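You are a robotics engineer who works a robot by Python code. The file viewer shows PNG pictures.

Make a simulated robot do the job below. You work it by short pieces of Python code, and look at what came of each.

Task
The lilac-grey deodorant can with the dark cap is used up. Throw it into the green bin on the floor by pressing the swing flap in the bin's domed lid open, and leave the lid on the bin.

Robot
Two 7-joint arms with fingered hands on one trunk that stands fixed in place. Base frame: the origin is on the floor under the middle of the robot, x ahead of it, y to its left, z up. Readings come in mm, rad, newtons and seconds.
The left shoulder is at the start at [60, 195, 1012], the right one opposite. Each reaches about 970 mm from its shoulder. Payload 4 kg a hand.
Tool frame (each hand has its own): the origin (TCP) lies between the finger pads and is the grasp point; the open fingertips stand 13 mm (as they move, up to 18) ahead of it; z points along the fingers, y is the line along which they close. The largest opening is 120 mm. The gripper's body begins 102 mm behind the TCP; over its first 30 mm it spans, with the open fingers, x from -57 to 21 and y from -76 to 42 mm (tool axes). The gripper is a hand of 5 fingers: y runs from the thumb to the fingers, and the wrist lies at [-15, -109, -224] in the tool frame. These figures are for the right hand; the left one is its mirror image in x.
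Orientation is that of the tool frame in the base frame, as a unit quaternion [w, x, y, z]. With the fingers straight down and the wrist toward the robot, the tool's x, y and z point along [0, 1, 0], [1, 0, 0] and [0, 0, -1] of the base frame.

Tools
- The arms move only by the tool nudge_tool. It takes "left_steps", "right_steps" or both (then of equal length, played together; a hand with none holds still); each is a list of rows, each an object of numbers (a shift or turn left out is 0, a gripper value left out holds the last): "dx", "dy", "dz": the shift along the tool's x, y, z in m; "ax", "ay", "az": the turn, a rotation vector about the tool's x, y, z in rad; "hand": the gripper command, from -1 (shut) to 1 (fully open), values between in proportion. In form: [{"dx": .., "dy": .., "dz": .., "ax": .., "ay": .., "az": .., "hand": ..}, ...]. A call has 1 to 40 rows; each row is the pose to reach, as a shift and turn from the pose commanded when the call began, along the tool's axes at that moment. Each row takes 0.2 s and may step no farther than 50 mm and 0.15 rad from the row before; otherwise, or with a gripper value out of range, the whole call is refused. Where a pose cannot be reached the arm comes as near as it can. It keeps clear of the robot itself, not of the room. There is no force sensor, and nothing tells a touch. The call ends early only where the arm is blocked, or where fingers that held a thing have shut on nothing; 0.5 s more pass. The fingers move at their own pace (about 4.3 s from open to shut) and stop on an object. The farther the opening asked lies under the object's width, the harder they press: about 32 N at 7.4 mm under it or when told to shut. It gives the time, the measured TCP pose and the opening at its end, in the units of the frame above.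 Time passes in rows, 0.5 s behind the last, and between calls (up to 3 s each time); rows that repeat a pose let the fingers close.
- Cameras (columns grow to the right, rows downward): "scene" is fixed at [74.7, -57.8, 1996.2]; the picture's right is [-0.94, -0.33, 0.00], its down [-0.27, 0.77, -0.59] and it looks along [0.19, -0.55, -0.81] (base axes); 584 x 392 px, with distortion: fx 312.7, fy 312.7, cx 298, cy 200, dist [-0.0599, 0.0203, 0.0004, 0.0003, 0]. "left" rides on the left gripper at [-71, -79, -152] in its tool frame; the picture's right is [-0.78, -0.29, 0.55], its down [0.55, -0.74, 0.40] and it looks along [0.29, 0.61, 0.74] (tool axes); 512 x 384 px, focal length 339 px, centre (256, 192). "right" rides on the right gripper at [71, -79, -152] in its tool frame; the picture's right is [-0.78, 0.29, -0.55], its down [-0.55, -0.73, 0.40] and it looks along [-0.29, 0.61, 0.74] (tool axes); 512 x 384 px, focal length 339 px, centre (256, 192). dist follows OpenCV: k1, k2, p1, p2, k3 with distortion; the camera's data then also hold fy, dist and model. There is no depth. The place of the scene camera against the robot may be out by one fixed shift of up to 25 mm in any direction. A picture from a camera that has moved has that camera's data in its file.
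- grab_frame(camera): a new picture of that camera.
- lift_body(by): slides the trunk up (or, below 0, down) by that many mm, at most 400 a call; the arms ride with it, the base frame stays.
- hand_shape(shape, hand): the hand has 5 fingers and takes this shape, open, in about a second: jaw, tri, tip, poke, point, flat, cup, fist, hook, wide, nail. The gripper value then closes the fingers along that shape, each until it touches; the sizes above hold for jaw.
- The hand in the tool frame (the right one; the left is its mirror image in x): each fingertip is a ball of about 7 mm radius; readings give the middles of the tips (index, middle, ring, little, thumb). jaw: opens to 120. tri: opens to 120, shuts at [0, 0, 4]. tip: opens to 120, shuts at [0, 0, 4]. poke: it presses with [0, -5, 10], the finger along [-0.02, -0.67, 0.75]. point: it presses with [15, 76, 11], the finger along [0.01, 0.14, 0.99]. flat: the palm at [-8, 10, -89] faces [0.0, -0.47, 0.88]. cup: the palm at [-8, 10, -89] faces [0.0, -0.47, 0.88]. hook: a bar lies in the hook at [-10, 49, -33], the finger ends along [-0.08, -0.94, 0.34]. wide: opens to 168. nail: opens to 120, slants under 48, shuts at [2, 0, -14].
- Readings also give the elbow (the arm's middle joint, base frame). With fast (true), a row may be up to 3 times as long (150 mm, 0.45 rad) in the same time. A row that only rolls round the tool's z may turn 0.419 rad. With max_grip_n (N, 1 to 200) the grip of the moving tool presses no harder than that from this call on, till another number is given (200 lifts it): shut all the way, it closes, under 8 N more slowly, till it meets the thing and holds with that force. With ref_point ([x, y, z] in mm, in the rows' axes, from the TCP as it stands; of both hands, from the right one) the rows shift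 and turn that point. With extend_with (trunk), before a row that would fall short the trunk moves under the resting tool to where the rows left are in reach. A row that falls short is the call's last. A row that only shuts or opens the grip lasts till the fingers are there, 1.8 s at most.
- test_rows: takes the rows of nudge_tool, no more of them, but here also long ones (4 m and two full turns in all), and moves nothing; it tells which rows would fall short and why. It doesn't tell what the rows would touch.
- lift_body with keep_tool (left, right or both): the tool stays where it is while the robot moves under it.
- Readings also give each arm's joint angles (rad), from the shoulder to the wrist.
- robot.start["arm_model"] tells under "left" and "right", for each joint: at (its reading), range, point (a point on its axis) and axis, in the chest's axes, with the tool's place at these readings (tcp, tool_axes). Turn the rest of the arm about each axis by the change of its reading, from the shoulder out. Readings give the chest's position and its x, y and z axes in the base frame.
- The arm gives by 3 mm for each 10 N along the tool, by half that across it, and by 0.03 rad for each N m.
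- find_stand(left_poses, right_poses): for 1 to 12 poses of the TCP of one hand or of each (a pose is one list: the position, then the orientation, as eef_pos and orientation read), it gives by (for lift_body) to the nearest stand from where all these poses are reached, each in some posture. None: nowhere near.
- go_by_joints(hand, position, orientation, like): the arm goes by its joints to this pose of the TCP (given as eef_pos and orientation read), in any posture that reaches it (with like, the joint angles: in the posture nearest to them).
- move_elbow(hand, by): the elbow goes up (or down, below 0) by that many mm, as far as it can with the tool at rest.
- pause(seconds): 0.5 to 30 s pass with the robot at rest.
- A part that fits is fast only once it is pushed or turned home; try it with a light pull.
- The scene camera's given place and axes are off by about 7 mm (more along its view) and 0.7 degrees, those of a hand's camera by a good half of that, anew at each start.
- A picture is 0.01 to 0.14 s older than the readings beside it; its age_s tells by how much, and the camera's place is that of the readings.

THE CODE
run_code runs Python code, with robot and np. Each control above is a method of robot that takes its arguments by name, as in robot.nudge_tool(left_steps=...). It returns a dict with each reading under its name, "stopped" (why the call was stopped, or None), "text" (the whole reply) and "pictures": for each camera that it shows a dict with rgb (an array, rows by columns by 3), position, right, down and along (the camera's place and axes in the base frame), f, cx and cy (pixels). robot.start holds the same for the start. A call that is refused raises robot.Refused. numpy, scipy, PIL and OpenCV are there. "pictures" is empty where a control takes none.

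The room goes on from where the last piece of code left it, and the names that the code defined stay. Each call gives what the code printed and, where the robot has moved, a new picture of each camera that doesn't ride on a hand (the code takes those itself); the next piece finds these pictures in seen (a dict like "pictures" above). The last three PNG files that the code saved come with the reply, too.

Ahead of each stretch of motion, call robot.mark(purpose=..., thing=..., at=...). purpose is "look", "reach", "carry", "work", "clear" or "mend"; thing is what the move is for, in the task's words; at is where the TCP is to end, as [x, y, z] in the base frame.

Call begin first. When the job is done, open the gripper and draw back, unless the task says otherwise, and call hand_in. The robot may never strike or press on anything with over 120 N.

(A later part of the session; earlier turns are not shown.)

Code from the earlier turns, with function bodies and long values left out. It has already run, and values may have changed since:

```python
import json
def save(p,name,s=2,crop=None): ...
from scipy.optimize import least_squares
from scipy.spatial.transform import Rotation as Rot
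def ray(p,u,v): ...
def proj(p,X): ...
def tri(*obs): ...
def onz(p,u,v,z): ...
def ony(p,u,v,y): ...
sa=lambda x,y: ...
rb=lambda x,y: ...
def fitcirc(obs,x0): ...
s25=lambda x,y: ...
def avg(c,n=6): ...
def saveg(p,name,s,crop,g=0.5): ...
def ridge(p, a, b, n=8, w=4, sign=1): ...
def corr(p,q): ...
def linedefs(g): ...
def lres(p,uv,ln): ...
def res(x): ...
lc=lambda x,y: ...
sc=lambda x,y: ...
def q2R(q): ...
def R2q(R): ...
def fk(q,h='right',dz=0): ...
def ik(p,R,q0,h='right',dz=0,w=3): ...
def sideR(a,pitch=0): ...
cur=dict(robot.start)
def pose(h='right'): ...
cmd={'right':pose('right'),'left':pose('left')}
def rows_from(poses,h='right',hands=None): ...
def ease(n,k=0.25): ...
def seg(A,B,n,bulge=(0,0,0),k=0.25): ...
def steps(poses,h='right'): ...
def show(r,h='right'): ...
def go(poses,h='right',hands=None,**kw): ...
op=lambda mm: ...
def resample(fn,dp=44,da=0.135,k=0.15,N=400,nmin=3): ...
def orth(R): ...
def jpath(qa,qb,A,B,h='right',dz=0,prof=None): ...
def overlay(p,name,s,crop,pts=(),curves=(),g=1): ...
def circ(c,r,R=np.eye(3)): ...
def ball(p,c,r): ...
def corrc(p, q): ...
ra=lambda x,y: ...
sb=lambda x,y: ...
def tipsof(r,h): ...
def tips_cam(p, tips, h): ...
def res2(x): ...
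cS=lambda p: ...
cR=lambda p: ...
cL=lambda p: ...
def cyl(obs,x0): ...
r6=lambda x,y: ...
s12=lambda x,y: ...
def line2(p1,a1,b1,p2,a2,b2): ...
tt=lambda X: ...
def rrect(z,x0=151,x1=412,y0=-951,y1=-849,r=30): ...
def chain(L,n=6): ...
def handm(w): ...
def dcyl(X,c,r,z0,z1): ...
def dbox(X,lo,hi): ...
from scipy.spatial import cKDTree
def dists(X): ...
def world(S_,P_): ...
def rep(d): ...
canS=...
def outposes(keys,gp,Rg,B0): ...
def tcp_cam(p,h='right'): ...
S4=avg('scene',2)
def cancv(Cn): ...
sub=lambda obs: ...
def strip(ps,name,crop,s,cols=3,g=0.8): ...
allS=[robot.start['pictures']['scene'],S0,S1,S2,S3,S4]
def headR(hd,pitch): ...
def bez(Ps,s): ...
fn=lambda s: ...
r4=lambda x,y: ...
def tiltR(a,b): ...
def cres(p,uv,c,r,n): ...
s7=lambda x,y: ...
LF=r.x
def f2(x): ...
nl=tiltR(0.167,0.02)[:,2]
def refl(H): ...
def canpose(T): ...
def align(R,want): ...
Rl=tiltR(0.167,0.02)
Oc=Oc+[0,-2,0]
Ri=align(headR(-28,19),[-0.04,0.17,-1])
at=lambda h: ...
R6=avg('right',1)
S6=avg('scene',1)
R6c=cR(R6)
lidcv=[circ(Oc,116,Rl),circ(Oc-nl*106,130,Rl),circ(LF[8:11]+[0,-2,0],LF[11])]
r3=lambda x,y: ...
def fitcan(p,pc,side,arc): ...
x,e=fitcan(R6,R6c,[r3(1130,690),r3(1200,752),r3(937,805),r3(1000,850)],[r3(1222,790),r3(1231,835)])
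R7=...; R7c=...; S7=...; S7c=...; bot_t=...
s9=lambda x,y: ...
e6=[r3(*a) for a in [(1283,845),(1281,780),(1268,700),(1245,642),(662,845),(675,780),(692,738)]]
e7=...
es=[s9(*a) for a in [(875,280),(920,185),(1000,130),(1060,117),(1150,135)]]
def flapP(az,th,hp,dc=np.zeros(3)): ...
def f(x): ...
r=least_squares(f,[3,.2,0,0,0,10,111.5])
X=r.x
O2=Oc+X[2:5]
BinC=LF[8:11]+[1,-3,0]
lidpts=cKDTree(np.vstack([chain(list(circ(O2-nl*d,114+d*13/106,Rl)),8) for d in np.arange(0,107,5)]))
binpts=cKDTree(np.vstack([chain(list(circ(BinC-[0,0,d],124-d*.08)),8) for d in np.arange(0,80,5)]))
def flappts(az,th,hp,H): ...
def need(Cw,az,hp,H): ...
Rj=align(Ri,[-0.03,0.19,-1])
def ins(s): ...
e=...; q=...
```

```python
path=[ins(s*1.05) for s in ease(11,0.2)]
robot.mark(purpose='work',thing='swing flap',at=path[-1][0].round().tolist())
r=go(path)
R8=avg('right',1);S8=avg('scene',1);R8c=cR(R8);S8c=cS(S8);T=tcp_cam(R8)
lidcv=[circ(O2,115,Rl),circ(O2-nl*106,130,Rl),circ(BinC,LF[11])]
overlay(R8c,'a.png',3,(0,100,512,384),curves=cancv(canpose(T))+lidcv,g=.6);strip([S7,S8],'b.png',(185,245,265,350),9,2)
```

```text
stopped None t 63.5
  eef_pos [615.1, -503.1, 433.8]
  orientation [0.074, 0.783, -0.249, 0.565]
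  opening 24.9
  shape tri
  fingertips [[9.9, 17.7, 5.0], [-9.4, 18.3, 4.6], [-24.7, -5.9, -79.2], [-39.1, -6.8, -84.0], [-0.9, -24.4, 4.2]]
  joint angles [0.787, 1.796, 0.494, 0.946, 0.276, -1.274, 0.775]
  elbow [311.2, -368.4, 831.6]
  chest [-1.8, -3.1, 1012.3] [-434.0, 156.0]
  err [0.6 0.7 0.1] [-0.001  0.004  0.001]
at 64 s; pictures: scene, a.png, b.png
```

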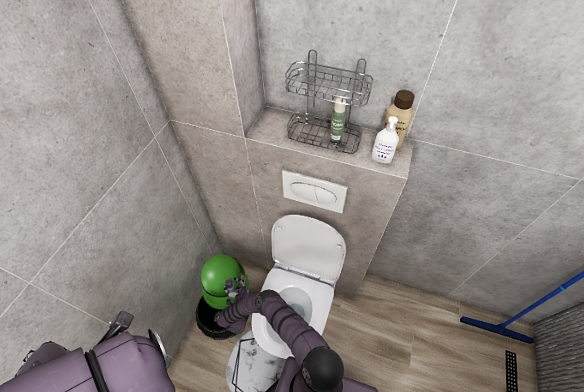

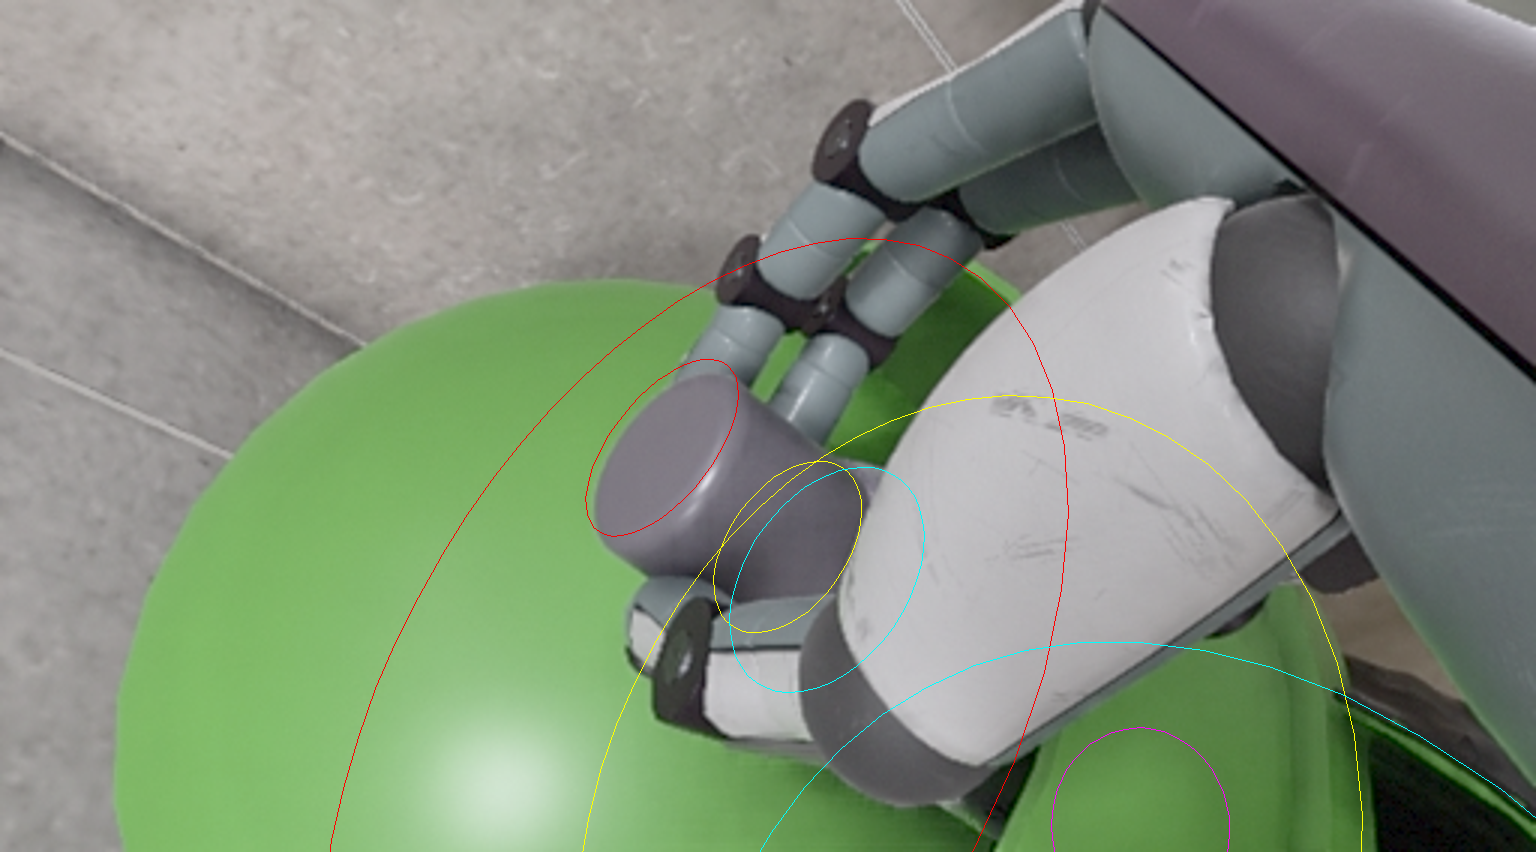

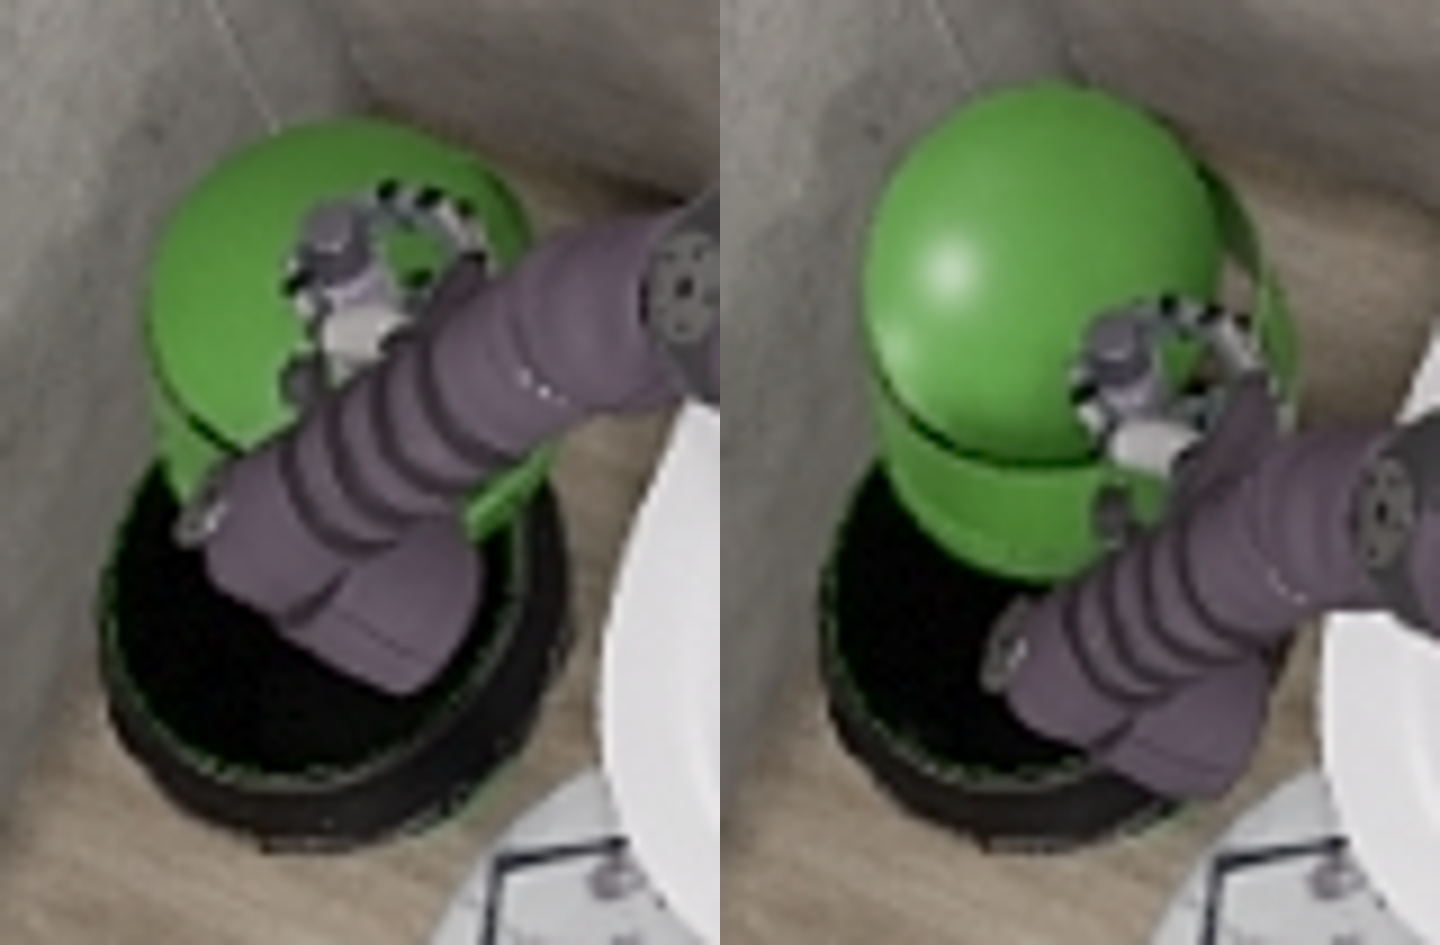

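```python
Re=headR(-15,76);pe=np.array([565,-290,840])-Re@np.array([71,-79,-152]);print(pe.round())
A=cmd['right'];rv=Rot.from_matrix(A[1].T@Re).as_rotvec()
ctrl=[A[0],A[0]+[-15,15,120],pe]
back=resample(lambda s:(bez(ctrl,s),A[1]@Rot.from_rotvec(rv*s**1.5).as_matrix()),dp=42,k=0.18)
path=[A]+back
robot.mark(purpose='clear',thing='lilac-grey deodorant can',at=pe.round().tolist())
r=go(path,hands=[op(55)]+[1]*len(back))
R9=avg('right',1);S9=avg('scene',1);R9c=cR(R9);S9c=cS(S9)
overlay(R9c,'a.png',3,(0,0,512,384),curves=lidcv,g=.55);strip([allS[0],S9],'b.png',(185,245,265,350),9,2)
```

```text
[ 514. -358.  675.]
stopped None t 67.3
  eef_pos [511.7, -359.0, 675.3]
  orientation [0.015, 0.984, -0.129, 0.12]
  opening 112.6
  shape tri
  fingertips [[8.7, 66.2, 4.4], [-9.6, 66.8, 4.5], [-23.6, -10.4, -65.5], [-36.7, -9.8, -73.0], [0.0, -66.7, 2.6]]
  joint angles [0.766, 0.962, 0.723, 1.848, 1.309, -1.454, -0.265]
  elbow [296.8, -435.5, 1114.7]
  chest [-3.7, -3.2, 1013.2] [-434.0, 156.0]
  err [-1.8 -1.  -0. ] [0.002 0.001 0.001]
at 68 s; pictures: scene, a.png, b.png
```

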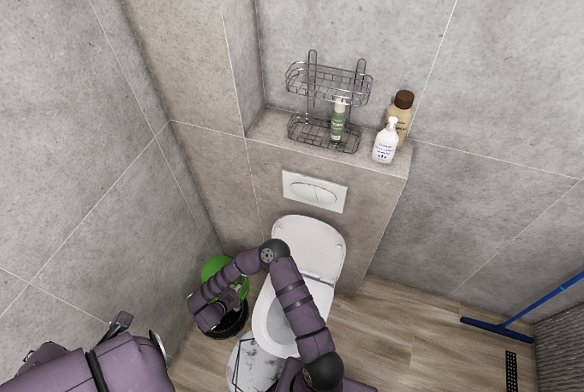

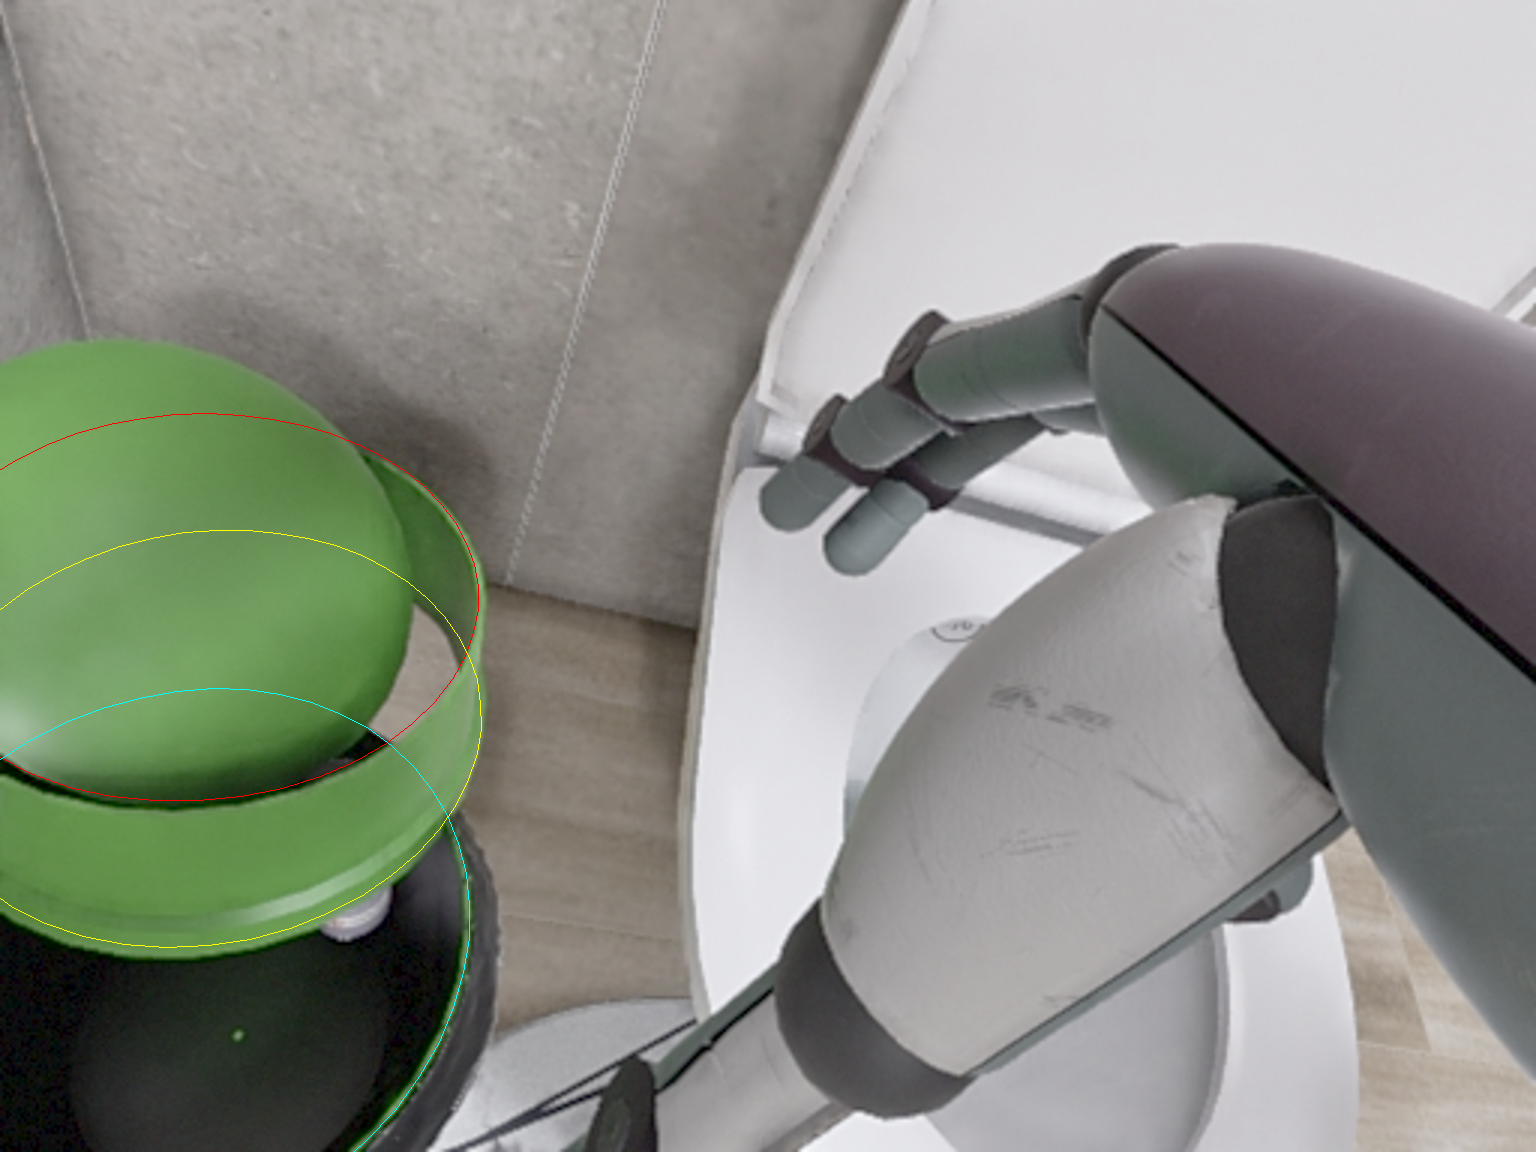

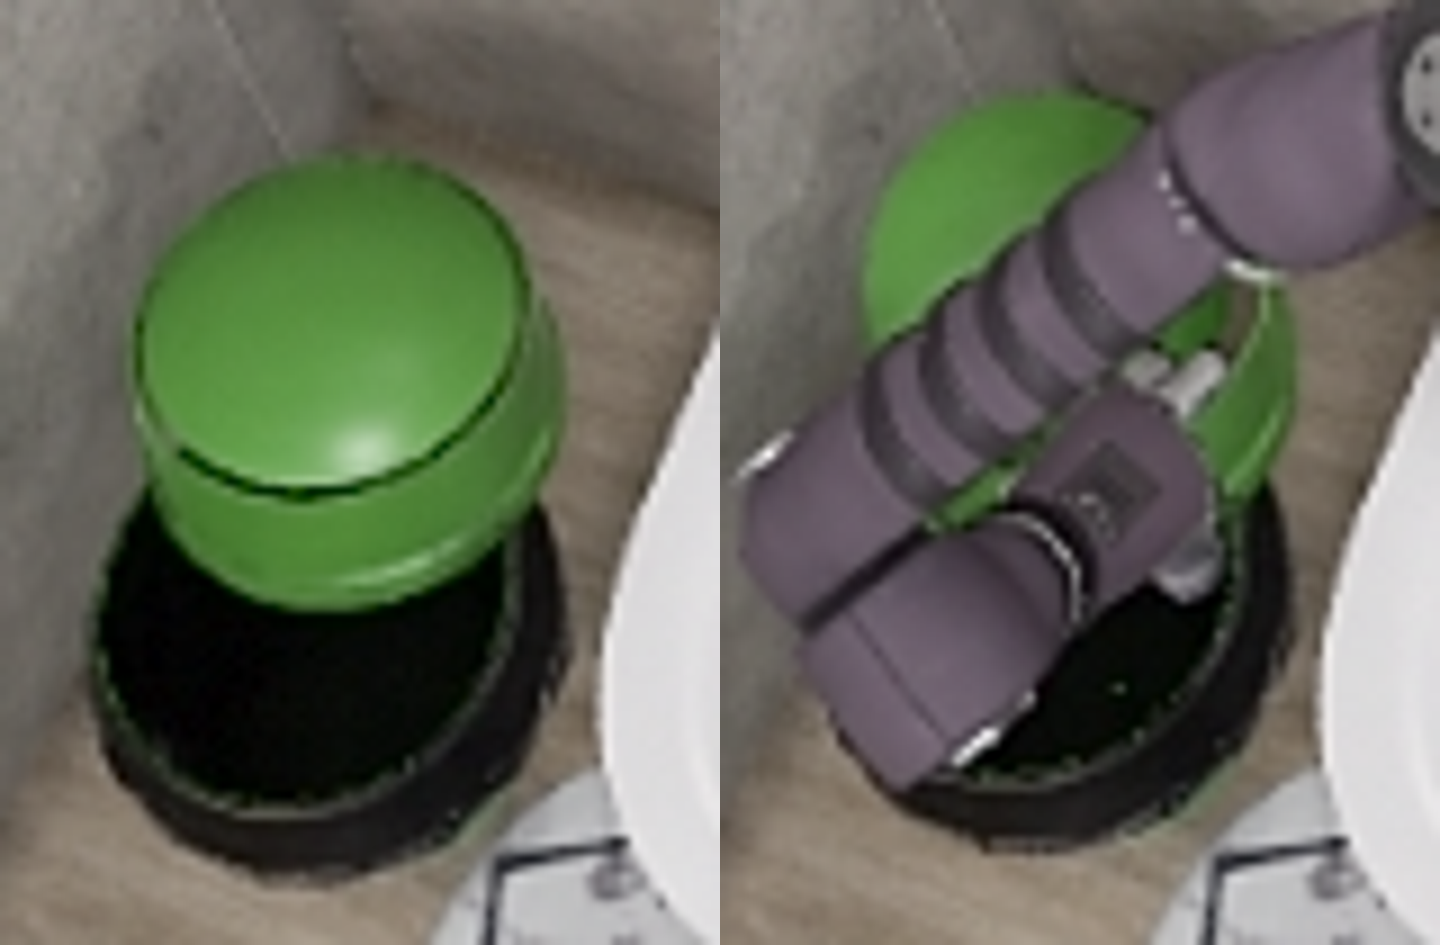

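```python
R10=avg('right',1);S10=avg('scene',1);R10c=cR(R10);S10c=cS(S10)
strip([R9,R10],'a.png',(0,100,180,384),4,2,g=.55)
r3f=lambda x,y:(x/3-.5,y/3-.5)
print('can foot',tri((R9c,*r3f(352,910)),(S9c,*s9(1185,572))))
e9=[r3f(*a) for a in [(5,370),(110,339),(220,352),(320,410),(385,490),(412,590),(400,670),(365,725)]]
def f(x):
    c,Rf=flapP(x[0],x[1],X[5],X[2:5]+[0,-1,0]);return [cres(R9c,u,c,110.5,Rf[:,2]) for u in e9]
r=least_squares(f,[2.9,.7]);print(np.degrees(r.x),r.fun.round(1))
```

```text
can foot (array([ 594.5, -449.5,  188.2]), [1.4, 1.4])
[159.61028111  31.91099859] [-3.8 -1.2  1.5  0.7 -0.4 -1.6 -0.3 -0.3]
at 71 s; pictures: a.png
```

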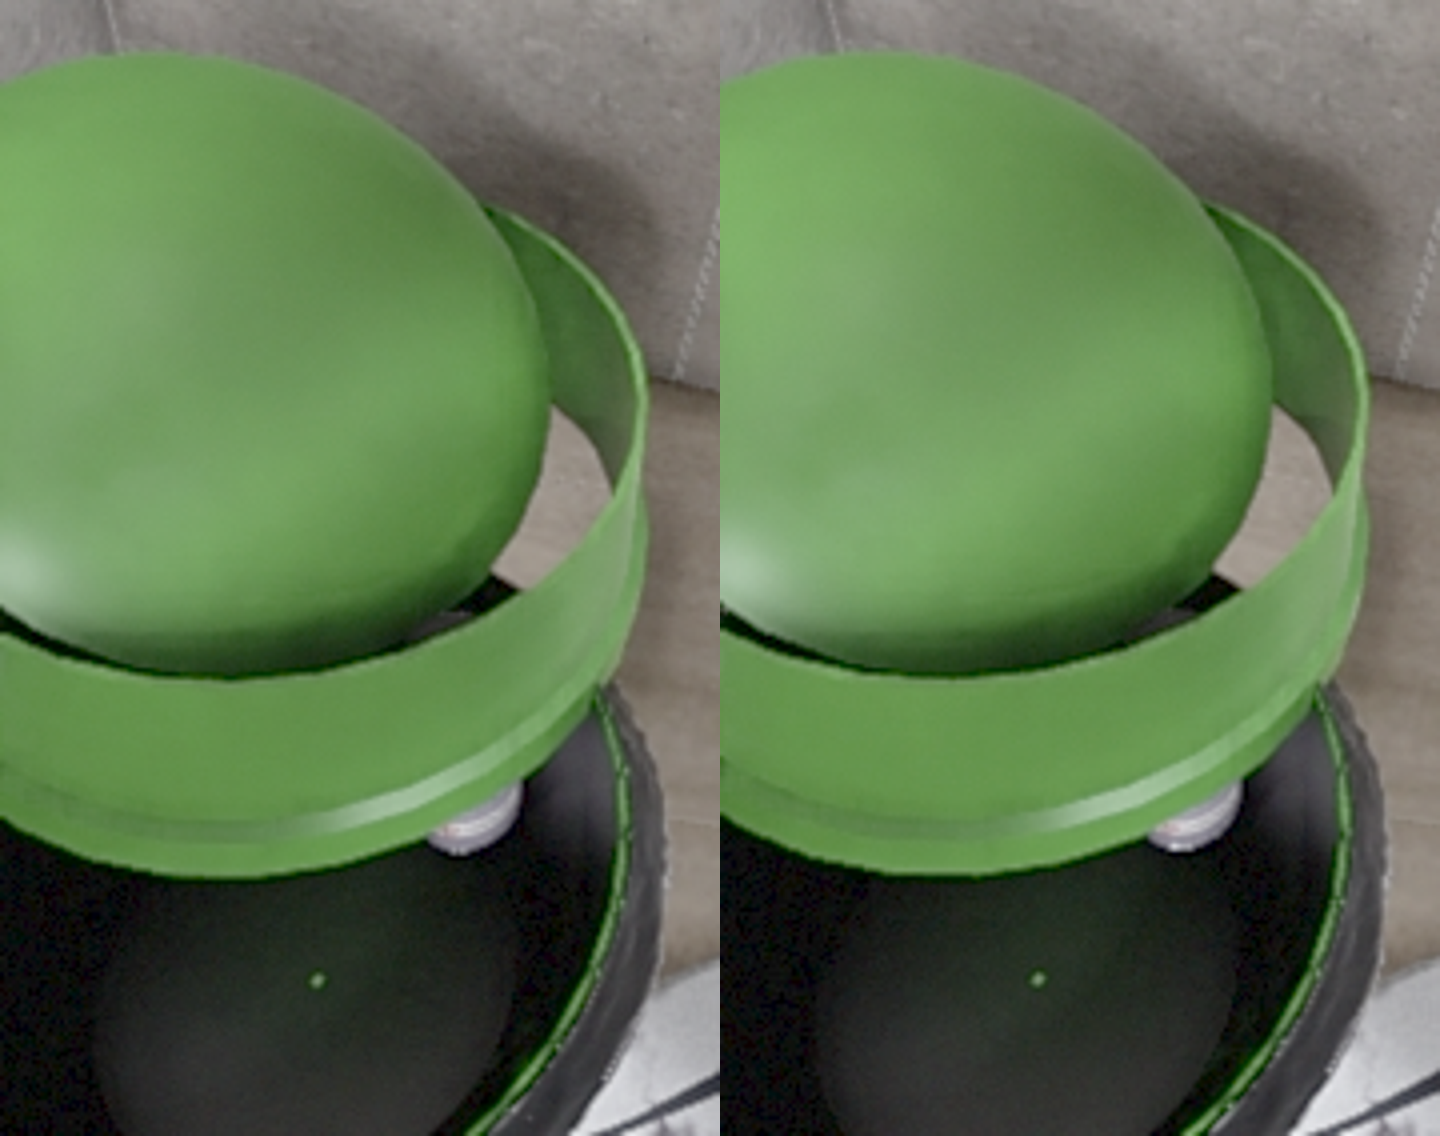

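```python
azf=np.radians(163);dc=X[2:5]+[0,-3,0]
Rp=headR(-17,70)
def tipat(th,s=48,off=0):
    c,Rf=flapP(azf,np.radians(th),X[5],dc);u=Rf@np.array([np.cos(azf),np.sin(azf),0]);n=Rf[:,2]
    nn=n+u*2*25*s/111**2;nn/=np.linalg.norm(nn)
    return c+u*s+n*25*(1-(s/111)**2)+nn*(7+off)-Rp@np.array([0,-.3,4.8]),Rp
A=cmd['right'];Bp=tipat(32,off=14);rv=Rot.from_matrix(A[1].T@Rp).as_rotvec()
ctrl=[A[0],tipat(32,off=110)[0],Bp[0]]
path=resample(lambda s:(bez(ctrl,s),A[1]@Rot.from_rotvec(rv*s).as_matrix()),dp=42,k=0.25)+[tipat(32,off=6)]+[tipat(t) for t in (33,39,45,50,54)]
cl=min((lidpts.query(world(handm(0),T)[:,:3])[0]-handm(0)[:,3]).min() for T in path);print(len(path),steps(path),path[-1][0].round(),'hand-lid',cl)
if cl>12:
    robot.mark(purpose='mend',thing='swing flap',at=path[-1][0].round().tolist())
    r=robot.hand_shape(shape='poke',hand='right');cur.update(r);show(r)
    tp=np.array(r['right_fingertips'])
    if np.linalg.norm(tp[0]-[0,-.3,4.8])<6 and tp[1:,2].max()<-15:
        r=go(path)
        R11=avg('right',1);S11=avg('scene',1)
        overlay(cR(R11),'a.png',3,(0,0,512,384),curves=lidcv,g=.55);strip([S8,S11],'b.png',(185,245,265,350),9,2)
```

```text
18 (np.float64(39.1), 0.015) [ 650. -530.  371.] hand-lid 19.604882671644614
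stopped None t 72.6
  eef_pos [511.9, -358.7, 675.2]
  orientation [0.015, 0.984, -0.129, 0.12]
  opening 0.0
  shape poke
  fingertips [[-0.2, 6.9, 7.8], [-9.3, -6.9, -50.7], [-24.1, -10.6, -60.0], [-38.3, -10.7, -68.6], [10.2, 7.5, -44.9]]
  joint angles [0.766, 0.962, 0.723, 1.848, 1.309, -1.454, -0.265]
  elbow [296.8, -435.5, 1114.7]
  chest [-3.7, -3.2, 1013.2] [-434.0, 156.0]
at 73 s; pictures: scene
```

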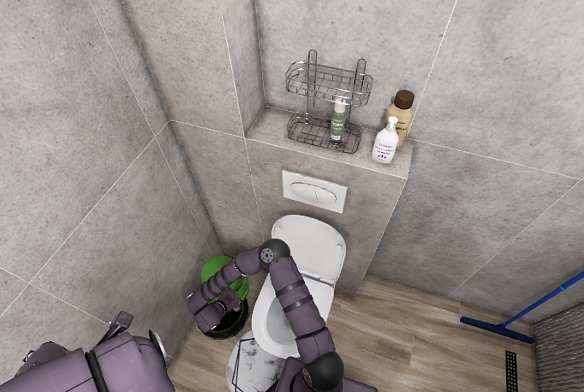

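```python
r=go(path)
R11=avg('right',1);S11=avg('scene',1)
overlay(cR(R11),'a.png',3,(0,0,512,384),curves=lidcv,g=.55);strip([S8,S11],'b.png',(185,245,265,350),9,2)
```

```text
stopped None t 79.7
  eef_pos [640.2, -528.6, 378.8]
  orientation [0.024, 0.974, -0.146, 0.172]
  opening 0.0
  shape poke
  fingertips [[1.2, -0.3, 4.6], [-7.9, -7.3, -56.2], [-24.3, -10.4, -64.7], [-37.4, -10.9, -72.5], [7.0, 4.0, -47.3]]
  joint angles [0.62, 1.96, 0.949, 0.045, 0.913, -0.801, -0.969]
  elbow [335.5, -289.9, 811.6]
  chest [-2.8, -3.6, 1012.9] [-434.0, 156.0]
  err [-9.9  1.7  7.6] [ 0.003 -0.001 -0.   ]
at 80 s; pictures: scene, a.png, b.png
```

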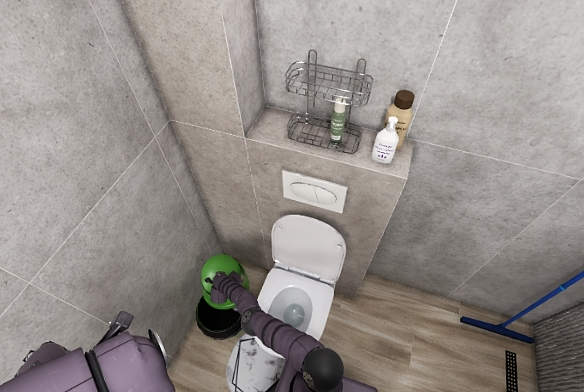

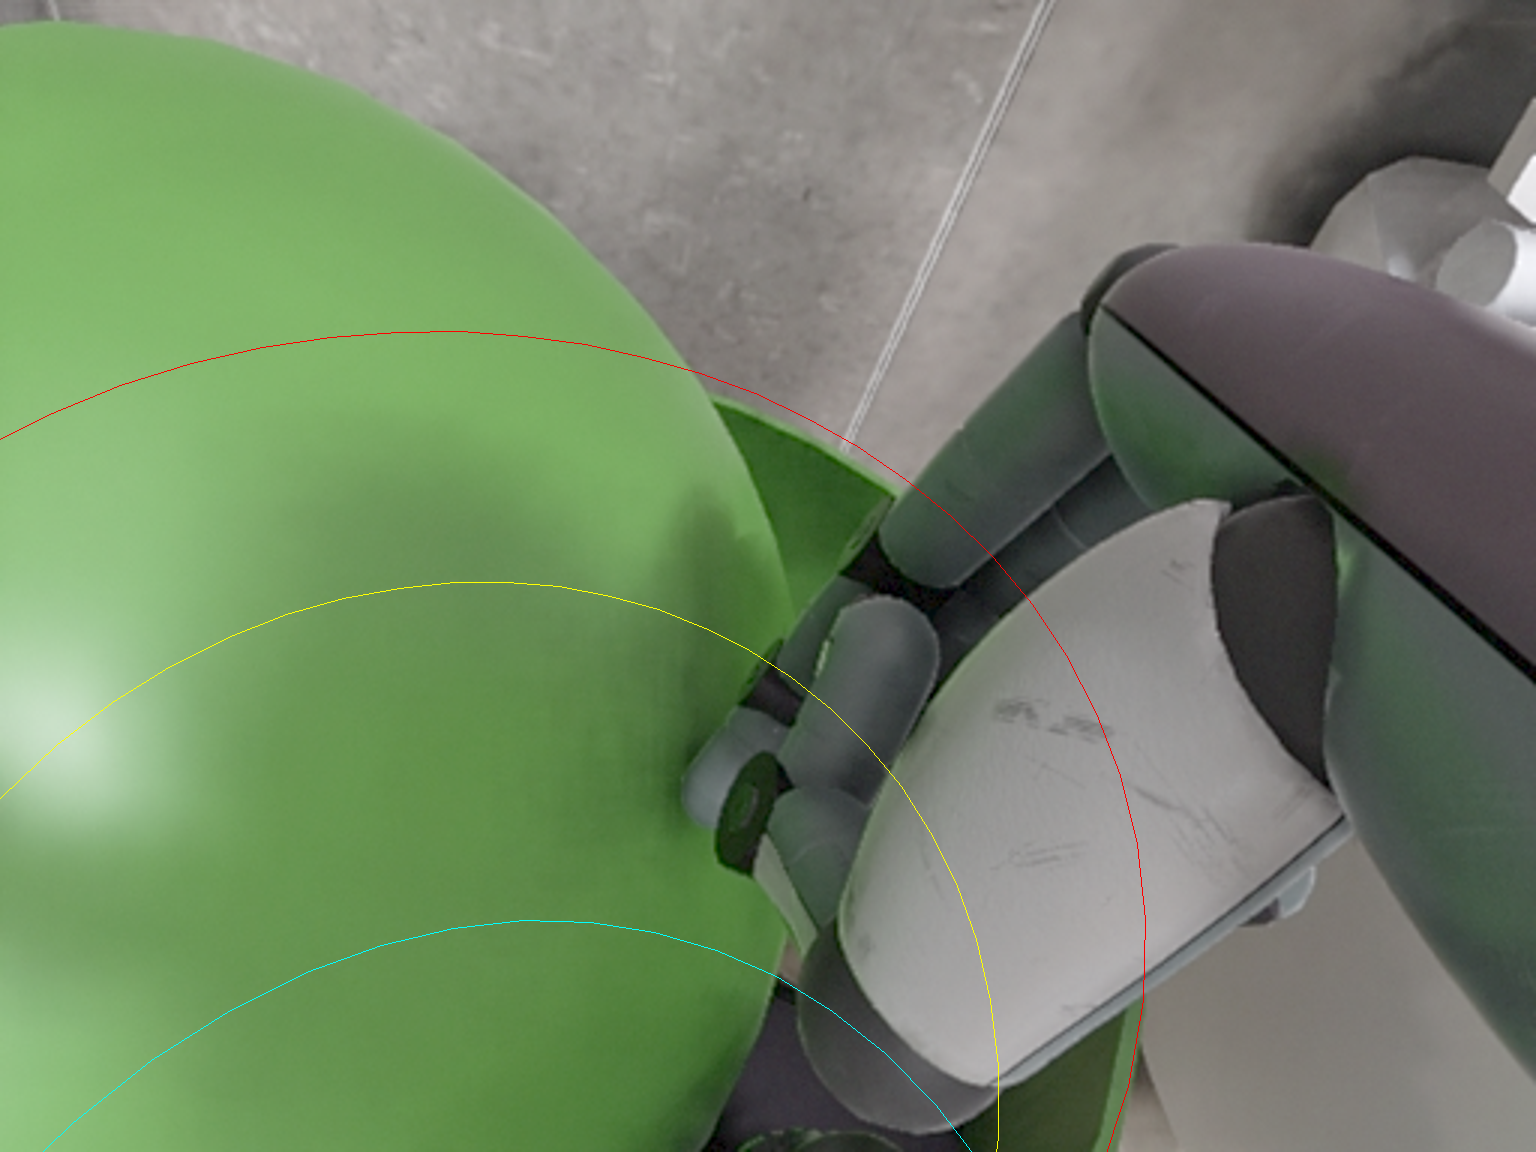

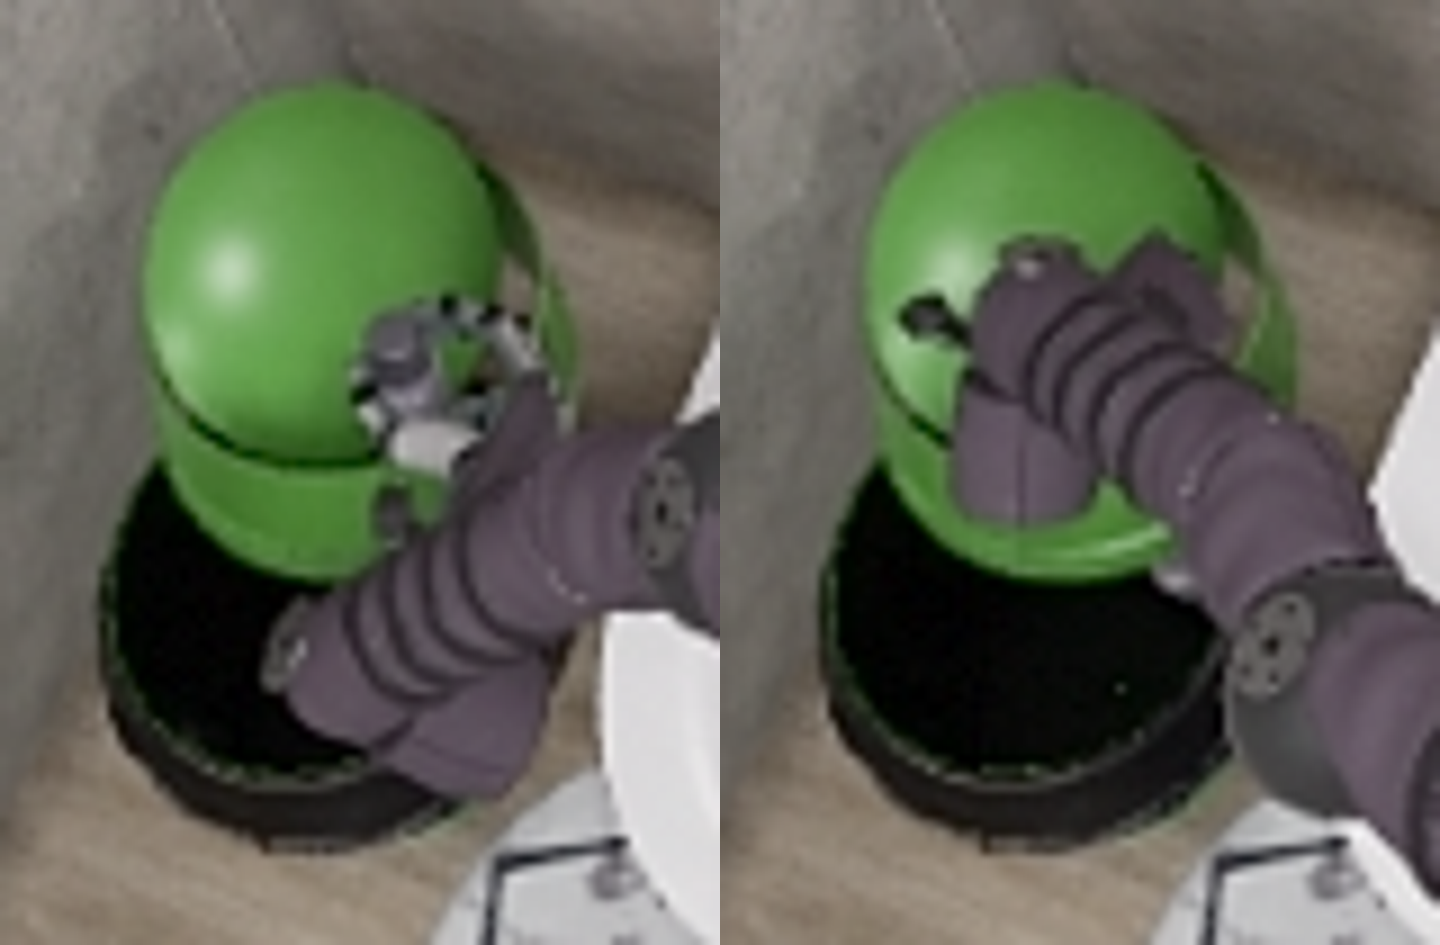

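```python
R11c=cR(R11);S11c=cS(S11)
e11=[r3f(*a) for a in [(60,21),(220,42),(400,118),(560,225),(700,380),(785,575),(780,970),(715,1135)]]
def f(x):
    c,Rf=flapP(x[0],x[1],X[5],X[2:5]+[0,-1,0]);return [cres(R11c,u,c,110.5,Rf[:,2]) for u in e11]
r=least_squares(f,[2.9,.7]);print(np.degrees(r.x),r.fun.round(1))
e8=[r3(*a) for a in [(116,760),(150,580),(235,455),(365,345),(500,293),(610,279),(710,289)]]
def f(x):
    c,Rf=flapP(x[0],x[1],X[5],X[2:5]);return [cres(R8c,u,c,110.5,Rf[:,2]) for u in e8]
r=least_squares(f,[2.9,.7]);print('at release',np.degrees(r.x),r.fun.round(1))
print('cap far edge',tri((R11c,*r3f(820,1130)),(R9c,*r3f(338,760))))
for p in (S4,S8,S11):
    im=p['rgb'][295:320,200:222].astype(float);print(np.clip((im[...,1]-im[...,0]-10)/20,0,1).sum().round(1))
saveg(R11,'a.png',8,(200,290,400,384),0.45);strip([S4,S10,S11],'b.png',(190,280,255,345),8,3,g=.5);saveg(R10,'c.png',9,(70,220,180,340),0.5)
```

```text
[160.14662199  41.14927868] [-1.4 -1.1 -2.6 -1.1  2.2  0.5 -3.2 -1.5]
at release [158.91316963  40.62900698] [-1.7  0.4 -0.2  1.  -0.2 -0.4 -0.5]
cap far edge (array([ 612.4, -481. ,  330.3]), [0.0, 0.0])
232.8
216.0
120.6
at 80 s; pictures: a.png, b.png, c.png
```

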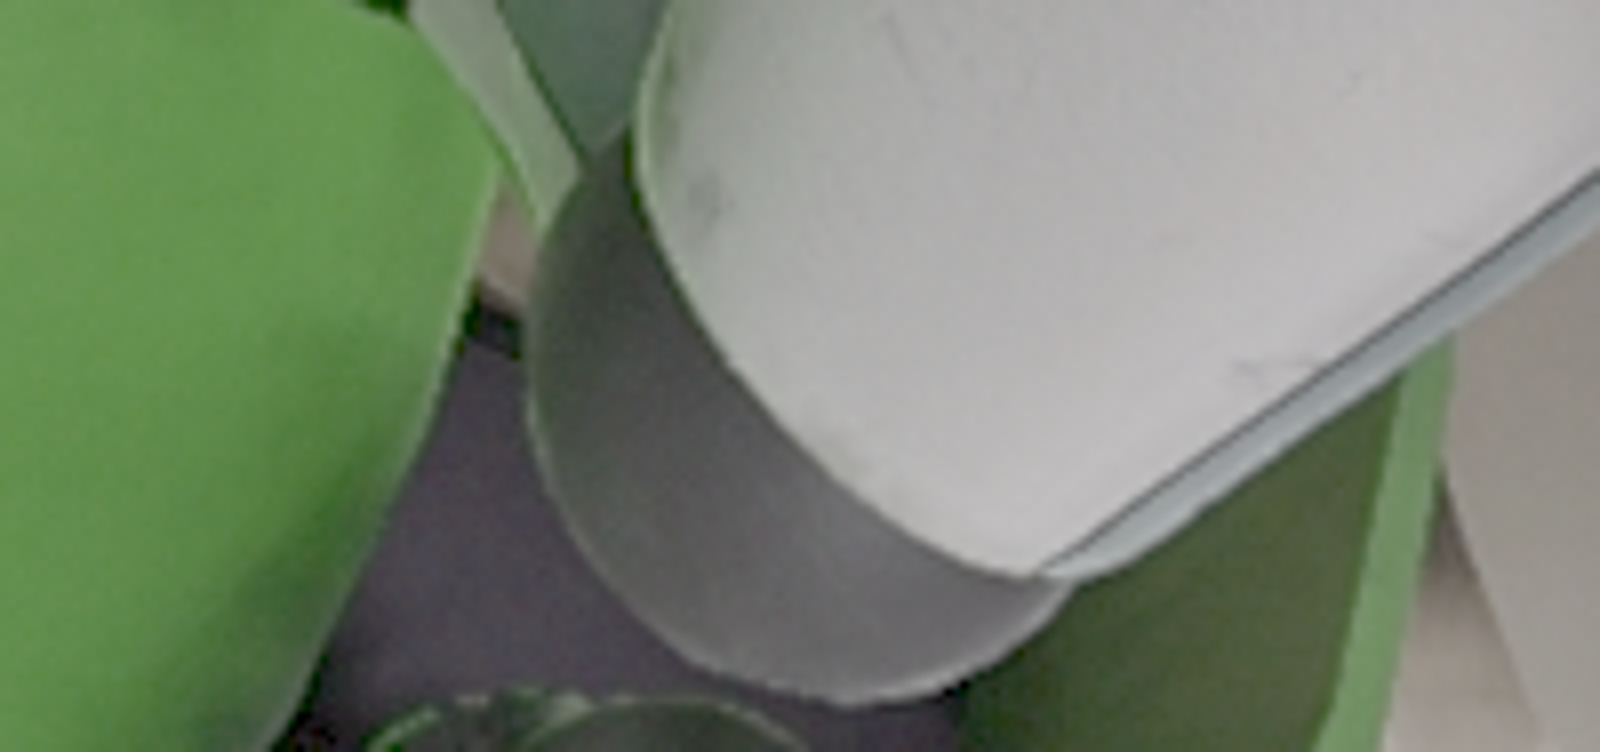

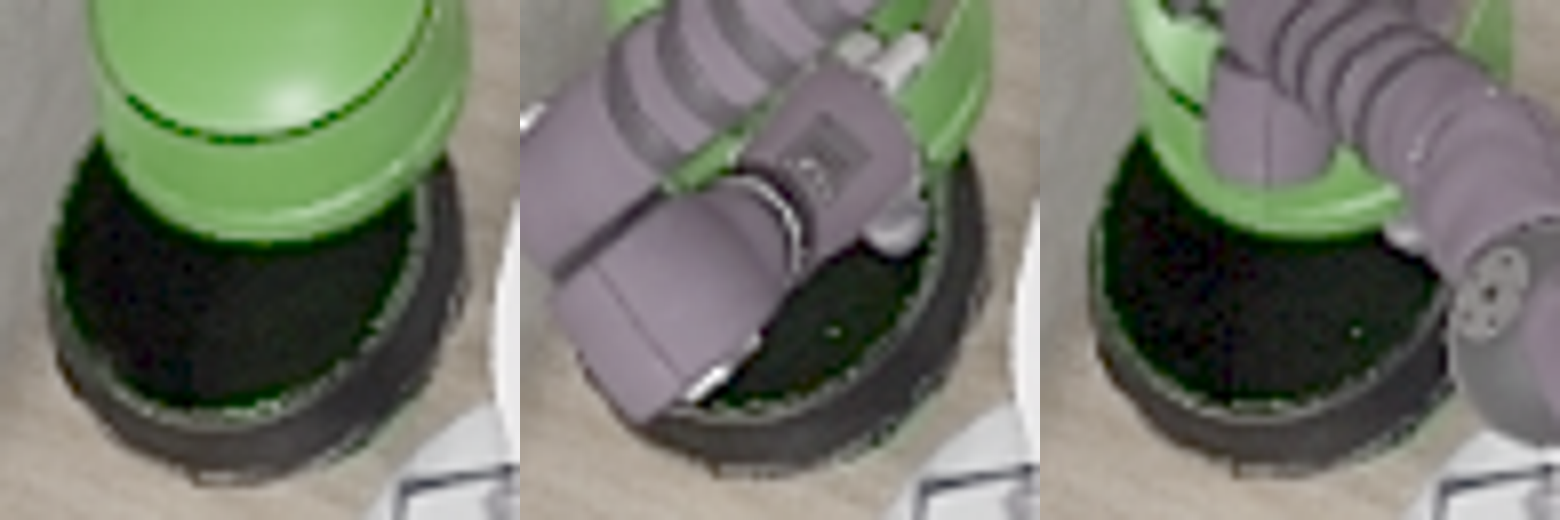

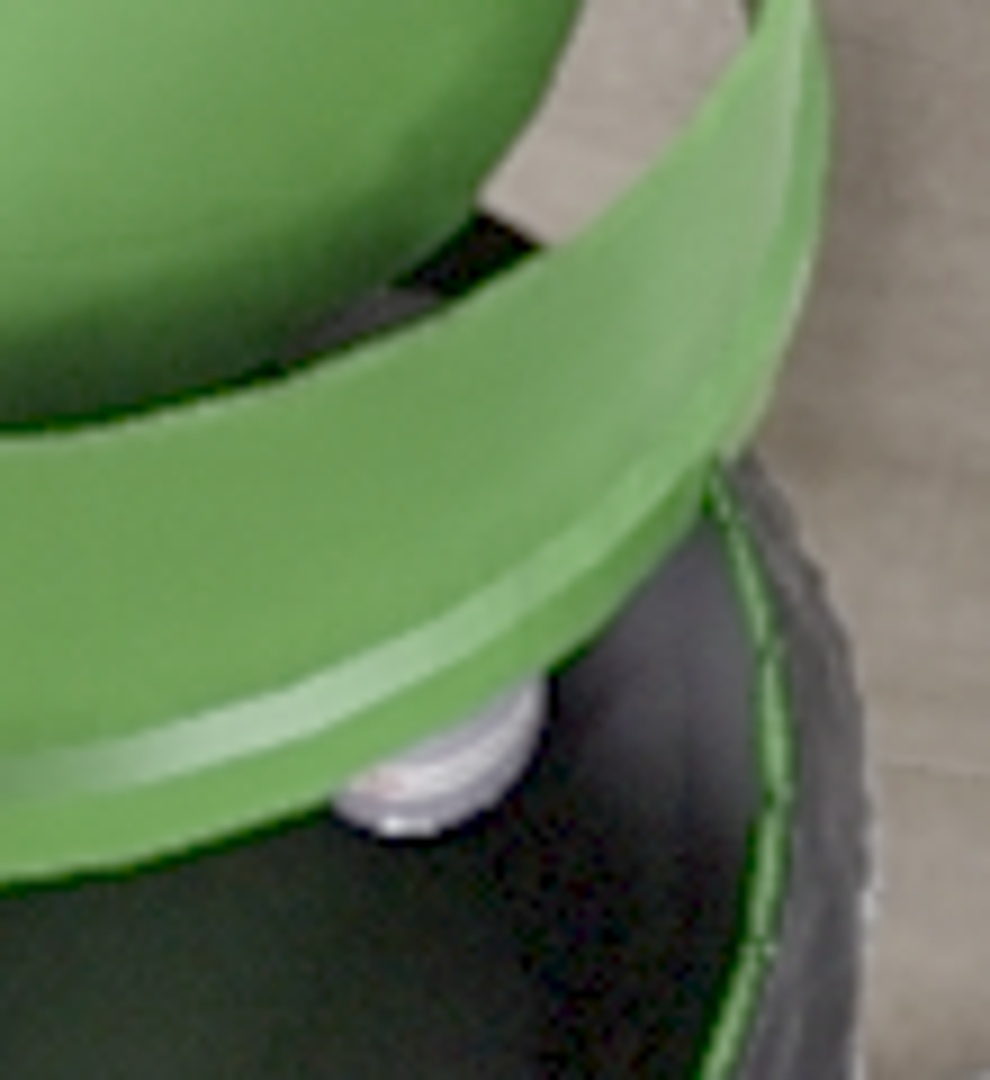

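```python
r8=lambda x,y:(200+x/8-.5,290+y/8-.5);r9=lambda x,y:(70+x/9-.5,220+y/9-.5);s8=lambda x,y:(190+(x-520)/8-.5,280+y/8-.5)
def f(x):
    b=x[:3];a=tiltR(*x[3:5])[:,2]
    o=[cres(R11c,r8(*u),b+a*167,15.5,a) for u in [(525,745),(590,710),(670,698),(750,712),(808,747)]]
    o+=[cres(R11c,r8(*u),b+a*126,22.5,a) for u in [(370,745),(420,708),(500,690),(560,692)]]
    o+=[cres(R10c,r9(*u),b,22.5,a) for u in [(335,805),(370,830),(420,838),(480,815),(530,765),(547,705)]]
    o+=[cres(S10c,s8(*u),b,22.5,a)/3 for u in [(862,235),(890,255),(920,235)]]
    return o
r=least_squares(f,[595,-455,170,.1,.05]);print(r.x.round(3),r.fun.round(1));CB=r.x[:3];CR=tiltR(*r.x[3:5]);print('top',CB+CR[:,2]*169)
# lid opening refit from all near views
obs=[(R11c,r3f(*u)) for u in [(715,402),(800,441),(890,497),(1125,1010),(1095,1145)]]+[(R9c,r3f(*u)) for u in [(380,463),(450,520),(478,600),(455,680),(385,745),(290,792),(170,809),(60,795),(5,772)]]+[(R7c,r3(*u)) for u in [(1315,840),(1316,740),(1303,650)]]+[(R8c,r3(*u)) for u in [(997,845),(1030,765),(1010,297),(970,265)]]
r=least_squares(lambda x:[cres(p,u,x[:3],x[5],tiltR(*x[3:5])[:,2]) for p,u in obs],[*O2,.167,.02,114]);print(r.x.round(3),r.fun.round(1));O3=r.x[:3];Rl3=tiltR(*r.x[3:5])
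for h in (0,60,100,126,169):
    p=CB+CR[:,2]*h;L=Rl3.T@(p-O3);print(h,p.round(),'lid frame r,z',np.hypot(*L[:2]).round(),L[2].round(),'bin r',np.hypot(*(p-BinC)[:2]).round())
F=flappts(np.radians(160),np.radians(41),X[5],25)[2];Cw=world(canS,(CB,CR));print('can-flap',cKDTree(F).query(Cw[:,:3])[0].min(),cKDTree(flappts(np.radians(160),np.radians(32),X[5],25)[2]).query(Cw[:,:3])[0].min())
```

```text
[ 596.723 -454.91   182.812    0.053    0.095] [-0.4 -0.6 -0.5  0.1  0.3  0.7  0.9  0.2 -0.1 -0.8  0.1  0.7  0.1 -0.  -0.1  0.5 -0.  -0.4]
top [ 612.77324902 -463.82888512  350.81149113]
[ 683.274 -539.866  368.345    0.198    0.03   119.134] [ 0.7 -0.3 -0.6 -0.1 -0.  -0.4  0.  -0.9 -0.6 -1.7  0.3  0.4  0.4 -0.6  0.9  0.2  0.7  0.2 -0.3  0.3  1.3]
0 [ 597. -455.  183.] lid frame r,z 93.0 -201.0 bin r 79.0
60 [ 602. -458.  242.] lid frame r,z 95.0 -142.0 bin r 76.0
100 [ 606. -460.  282.] lid frame r,z 96.0 -102.0 bin r 75.0
126 [ 609. -462.  308.] lid frame r,z 97.0 -77.0 bin r 75.0
169 [ 613. -464.  351.] lid frame r,z 99.0 -34.0 bin r 74.0
can-flap 8.140094429102719 0.9639583303035166
at 80 s; pictures: none, as the robot has not moved
```

```python
robot.mark(purpose='mend',thing='swing flap',at=tipat(58)[0].round().tolist())
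r=robot.lift_body(by=-70,keep_tool='right');cur.update(r);show(r)
t=robot.test_rows(right_steps=[dict(dx=0.0)])['text'];print(t)
cmd['right']=(pose()[0],Rp);print(tipsof(cur,'right')[0].round(1))
import re
tip_cmd=np.array(json.loads(re.search(r'\[\[.*\]\]',t).group(0))[0])
if np.linalg.norm(tip_cmd-tipsof(cur,'right')[0])<4:
    r=go([tipat(t) for t in (44,49,54,58)])
    R12=avg('right',1);S12=avg('scene',1)
    overlay(cR(R12),'a.png',3,(0,0,512,384),curves=cancv((CB,CR)),g=.5);strip([S11,S12],'b.png',(185,245,265,350),9,2,g=.6)
```

```text
stopped None t 81.3
  eef_pos [640.1, -528.2, 378.8]
  orientation [0.024, 0.974, -0.146, 0.173]
  opening 0.0
  shape poke
  fingertips [[1.2, -0.3, 4.6], [-7.9, -7.3, -56.2], [-24.3, -10.4, -64.7], [-37.4, -10.9, -72.5], [7.0, 4.0, -47.3]]
  joint angles [0.613, 1.962, 0.812, 0.035, 1.058, -0.796, -0.97]
  elbow [330.5, -288.1, 805.9]
  chest [-2.8, -3.6, 1013.0] [-433.0, 157.0]
every row is in reach
right fingertips at the last pose, as now bent (base frame): [[643.0, -530.0, 374.0], [618.0, -515.0, 429.0], [601.0, -507.0, 432.0], [587.0, -501.0, 435.0], [631.0, -530.0, 425.0]]
[ 642.8 -528.7  374.9]
stopped None t 82.3
  eef_pos [640.0, -528.1, 378.6]
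  orientation [0.025, 0.974, -0.145, 0.173]
  opening 0.0
  shape poke
  fingertips [[1.2, -0.3, 4.6], [-7.9, -7.3, -56.2], [-24.3, -10.4, -64.7], [-37.4, -10.9, -72.5], [7.0, 4.0, -47.3]]
  joint angles [0.621, 1.951, 0.742, 0.061, 1.112, -0.801, -0.955]
  elbow [332.2, -291.6, 809.4]
  chest [-2.8, -3.6, 1012.9] [-433.0, 157.0]
  err [-12.8   2.6   9.5] [ 0.001 -0.003  0.001]
at 83 s; pictures: scene, a.png, b.png
```

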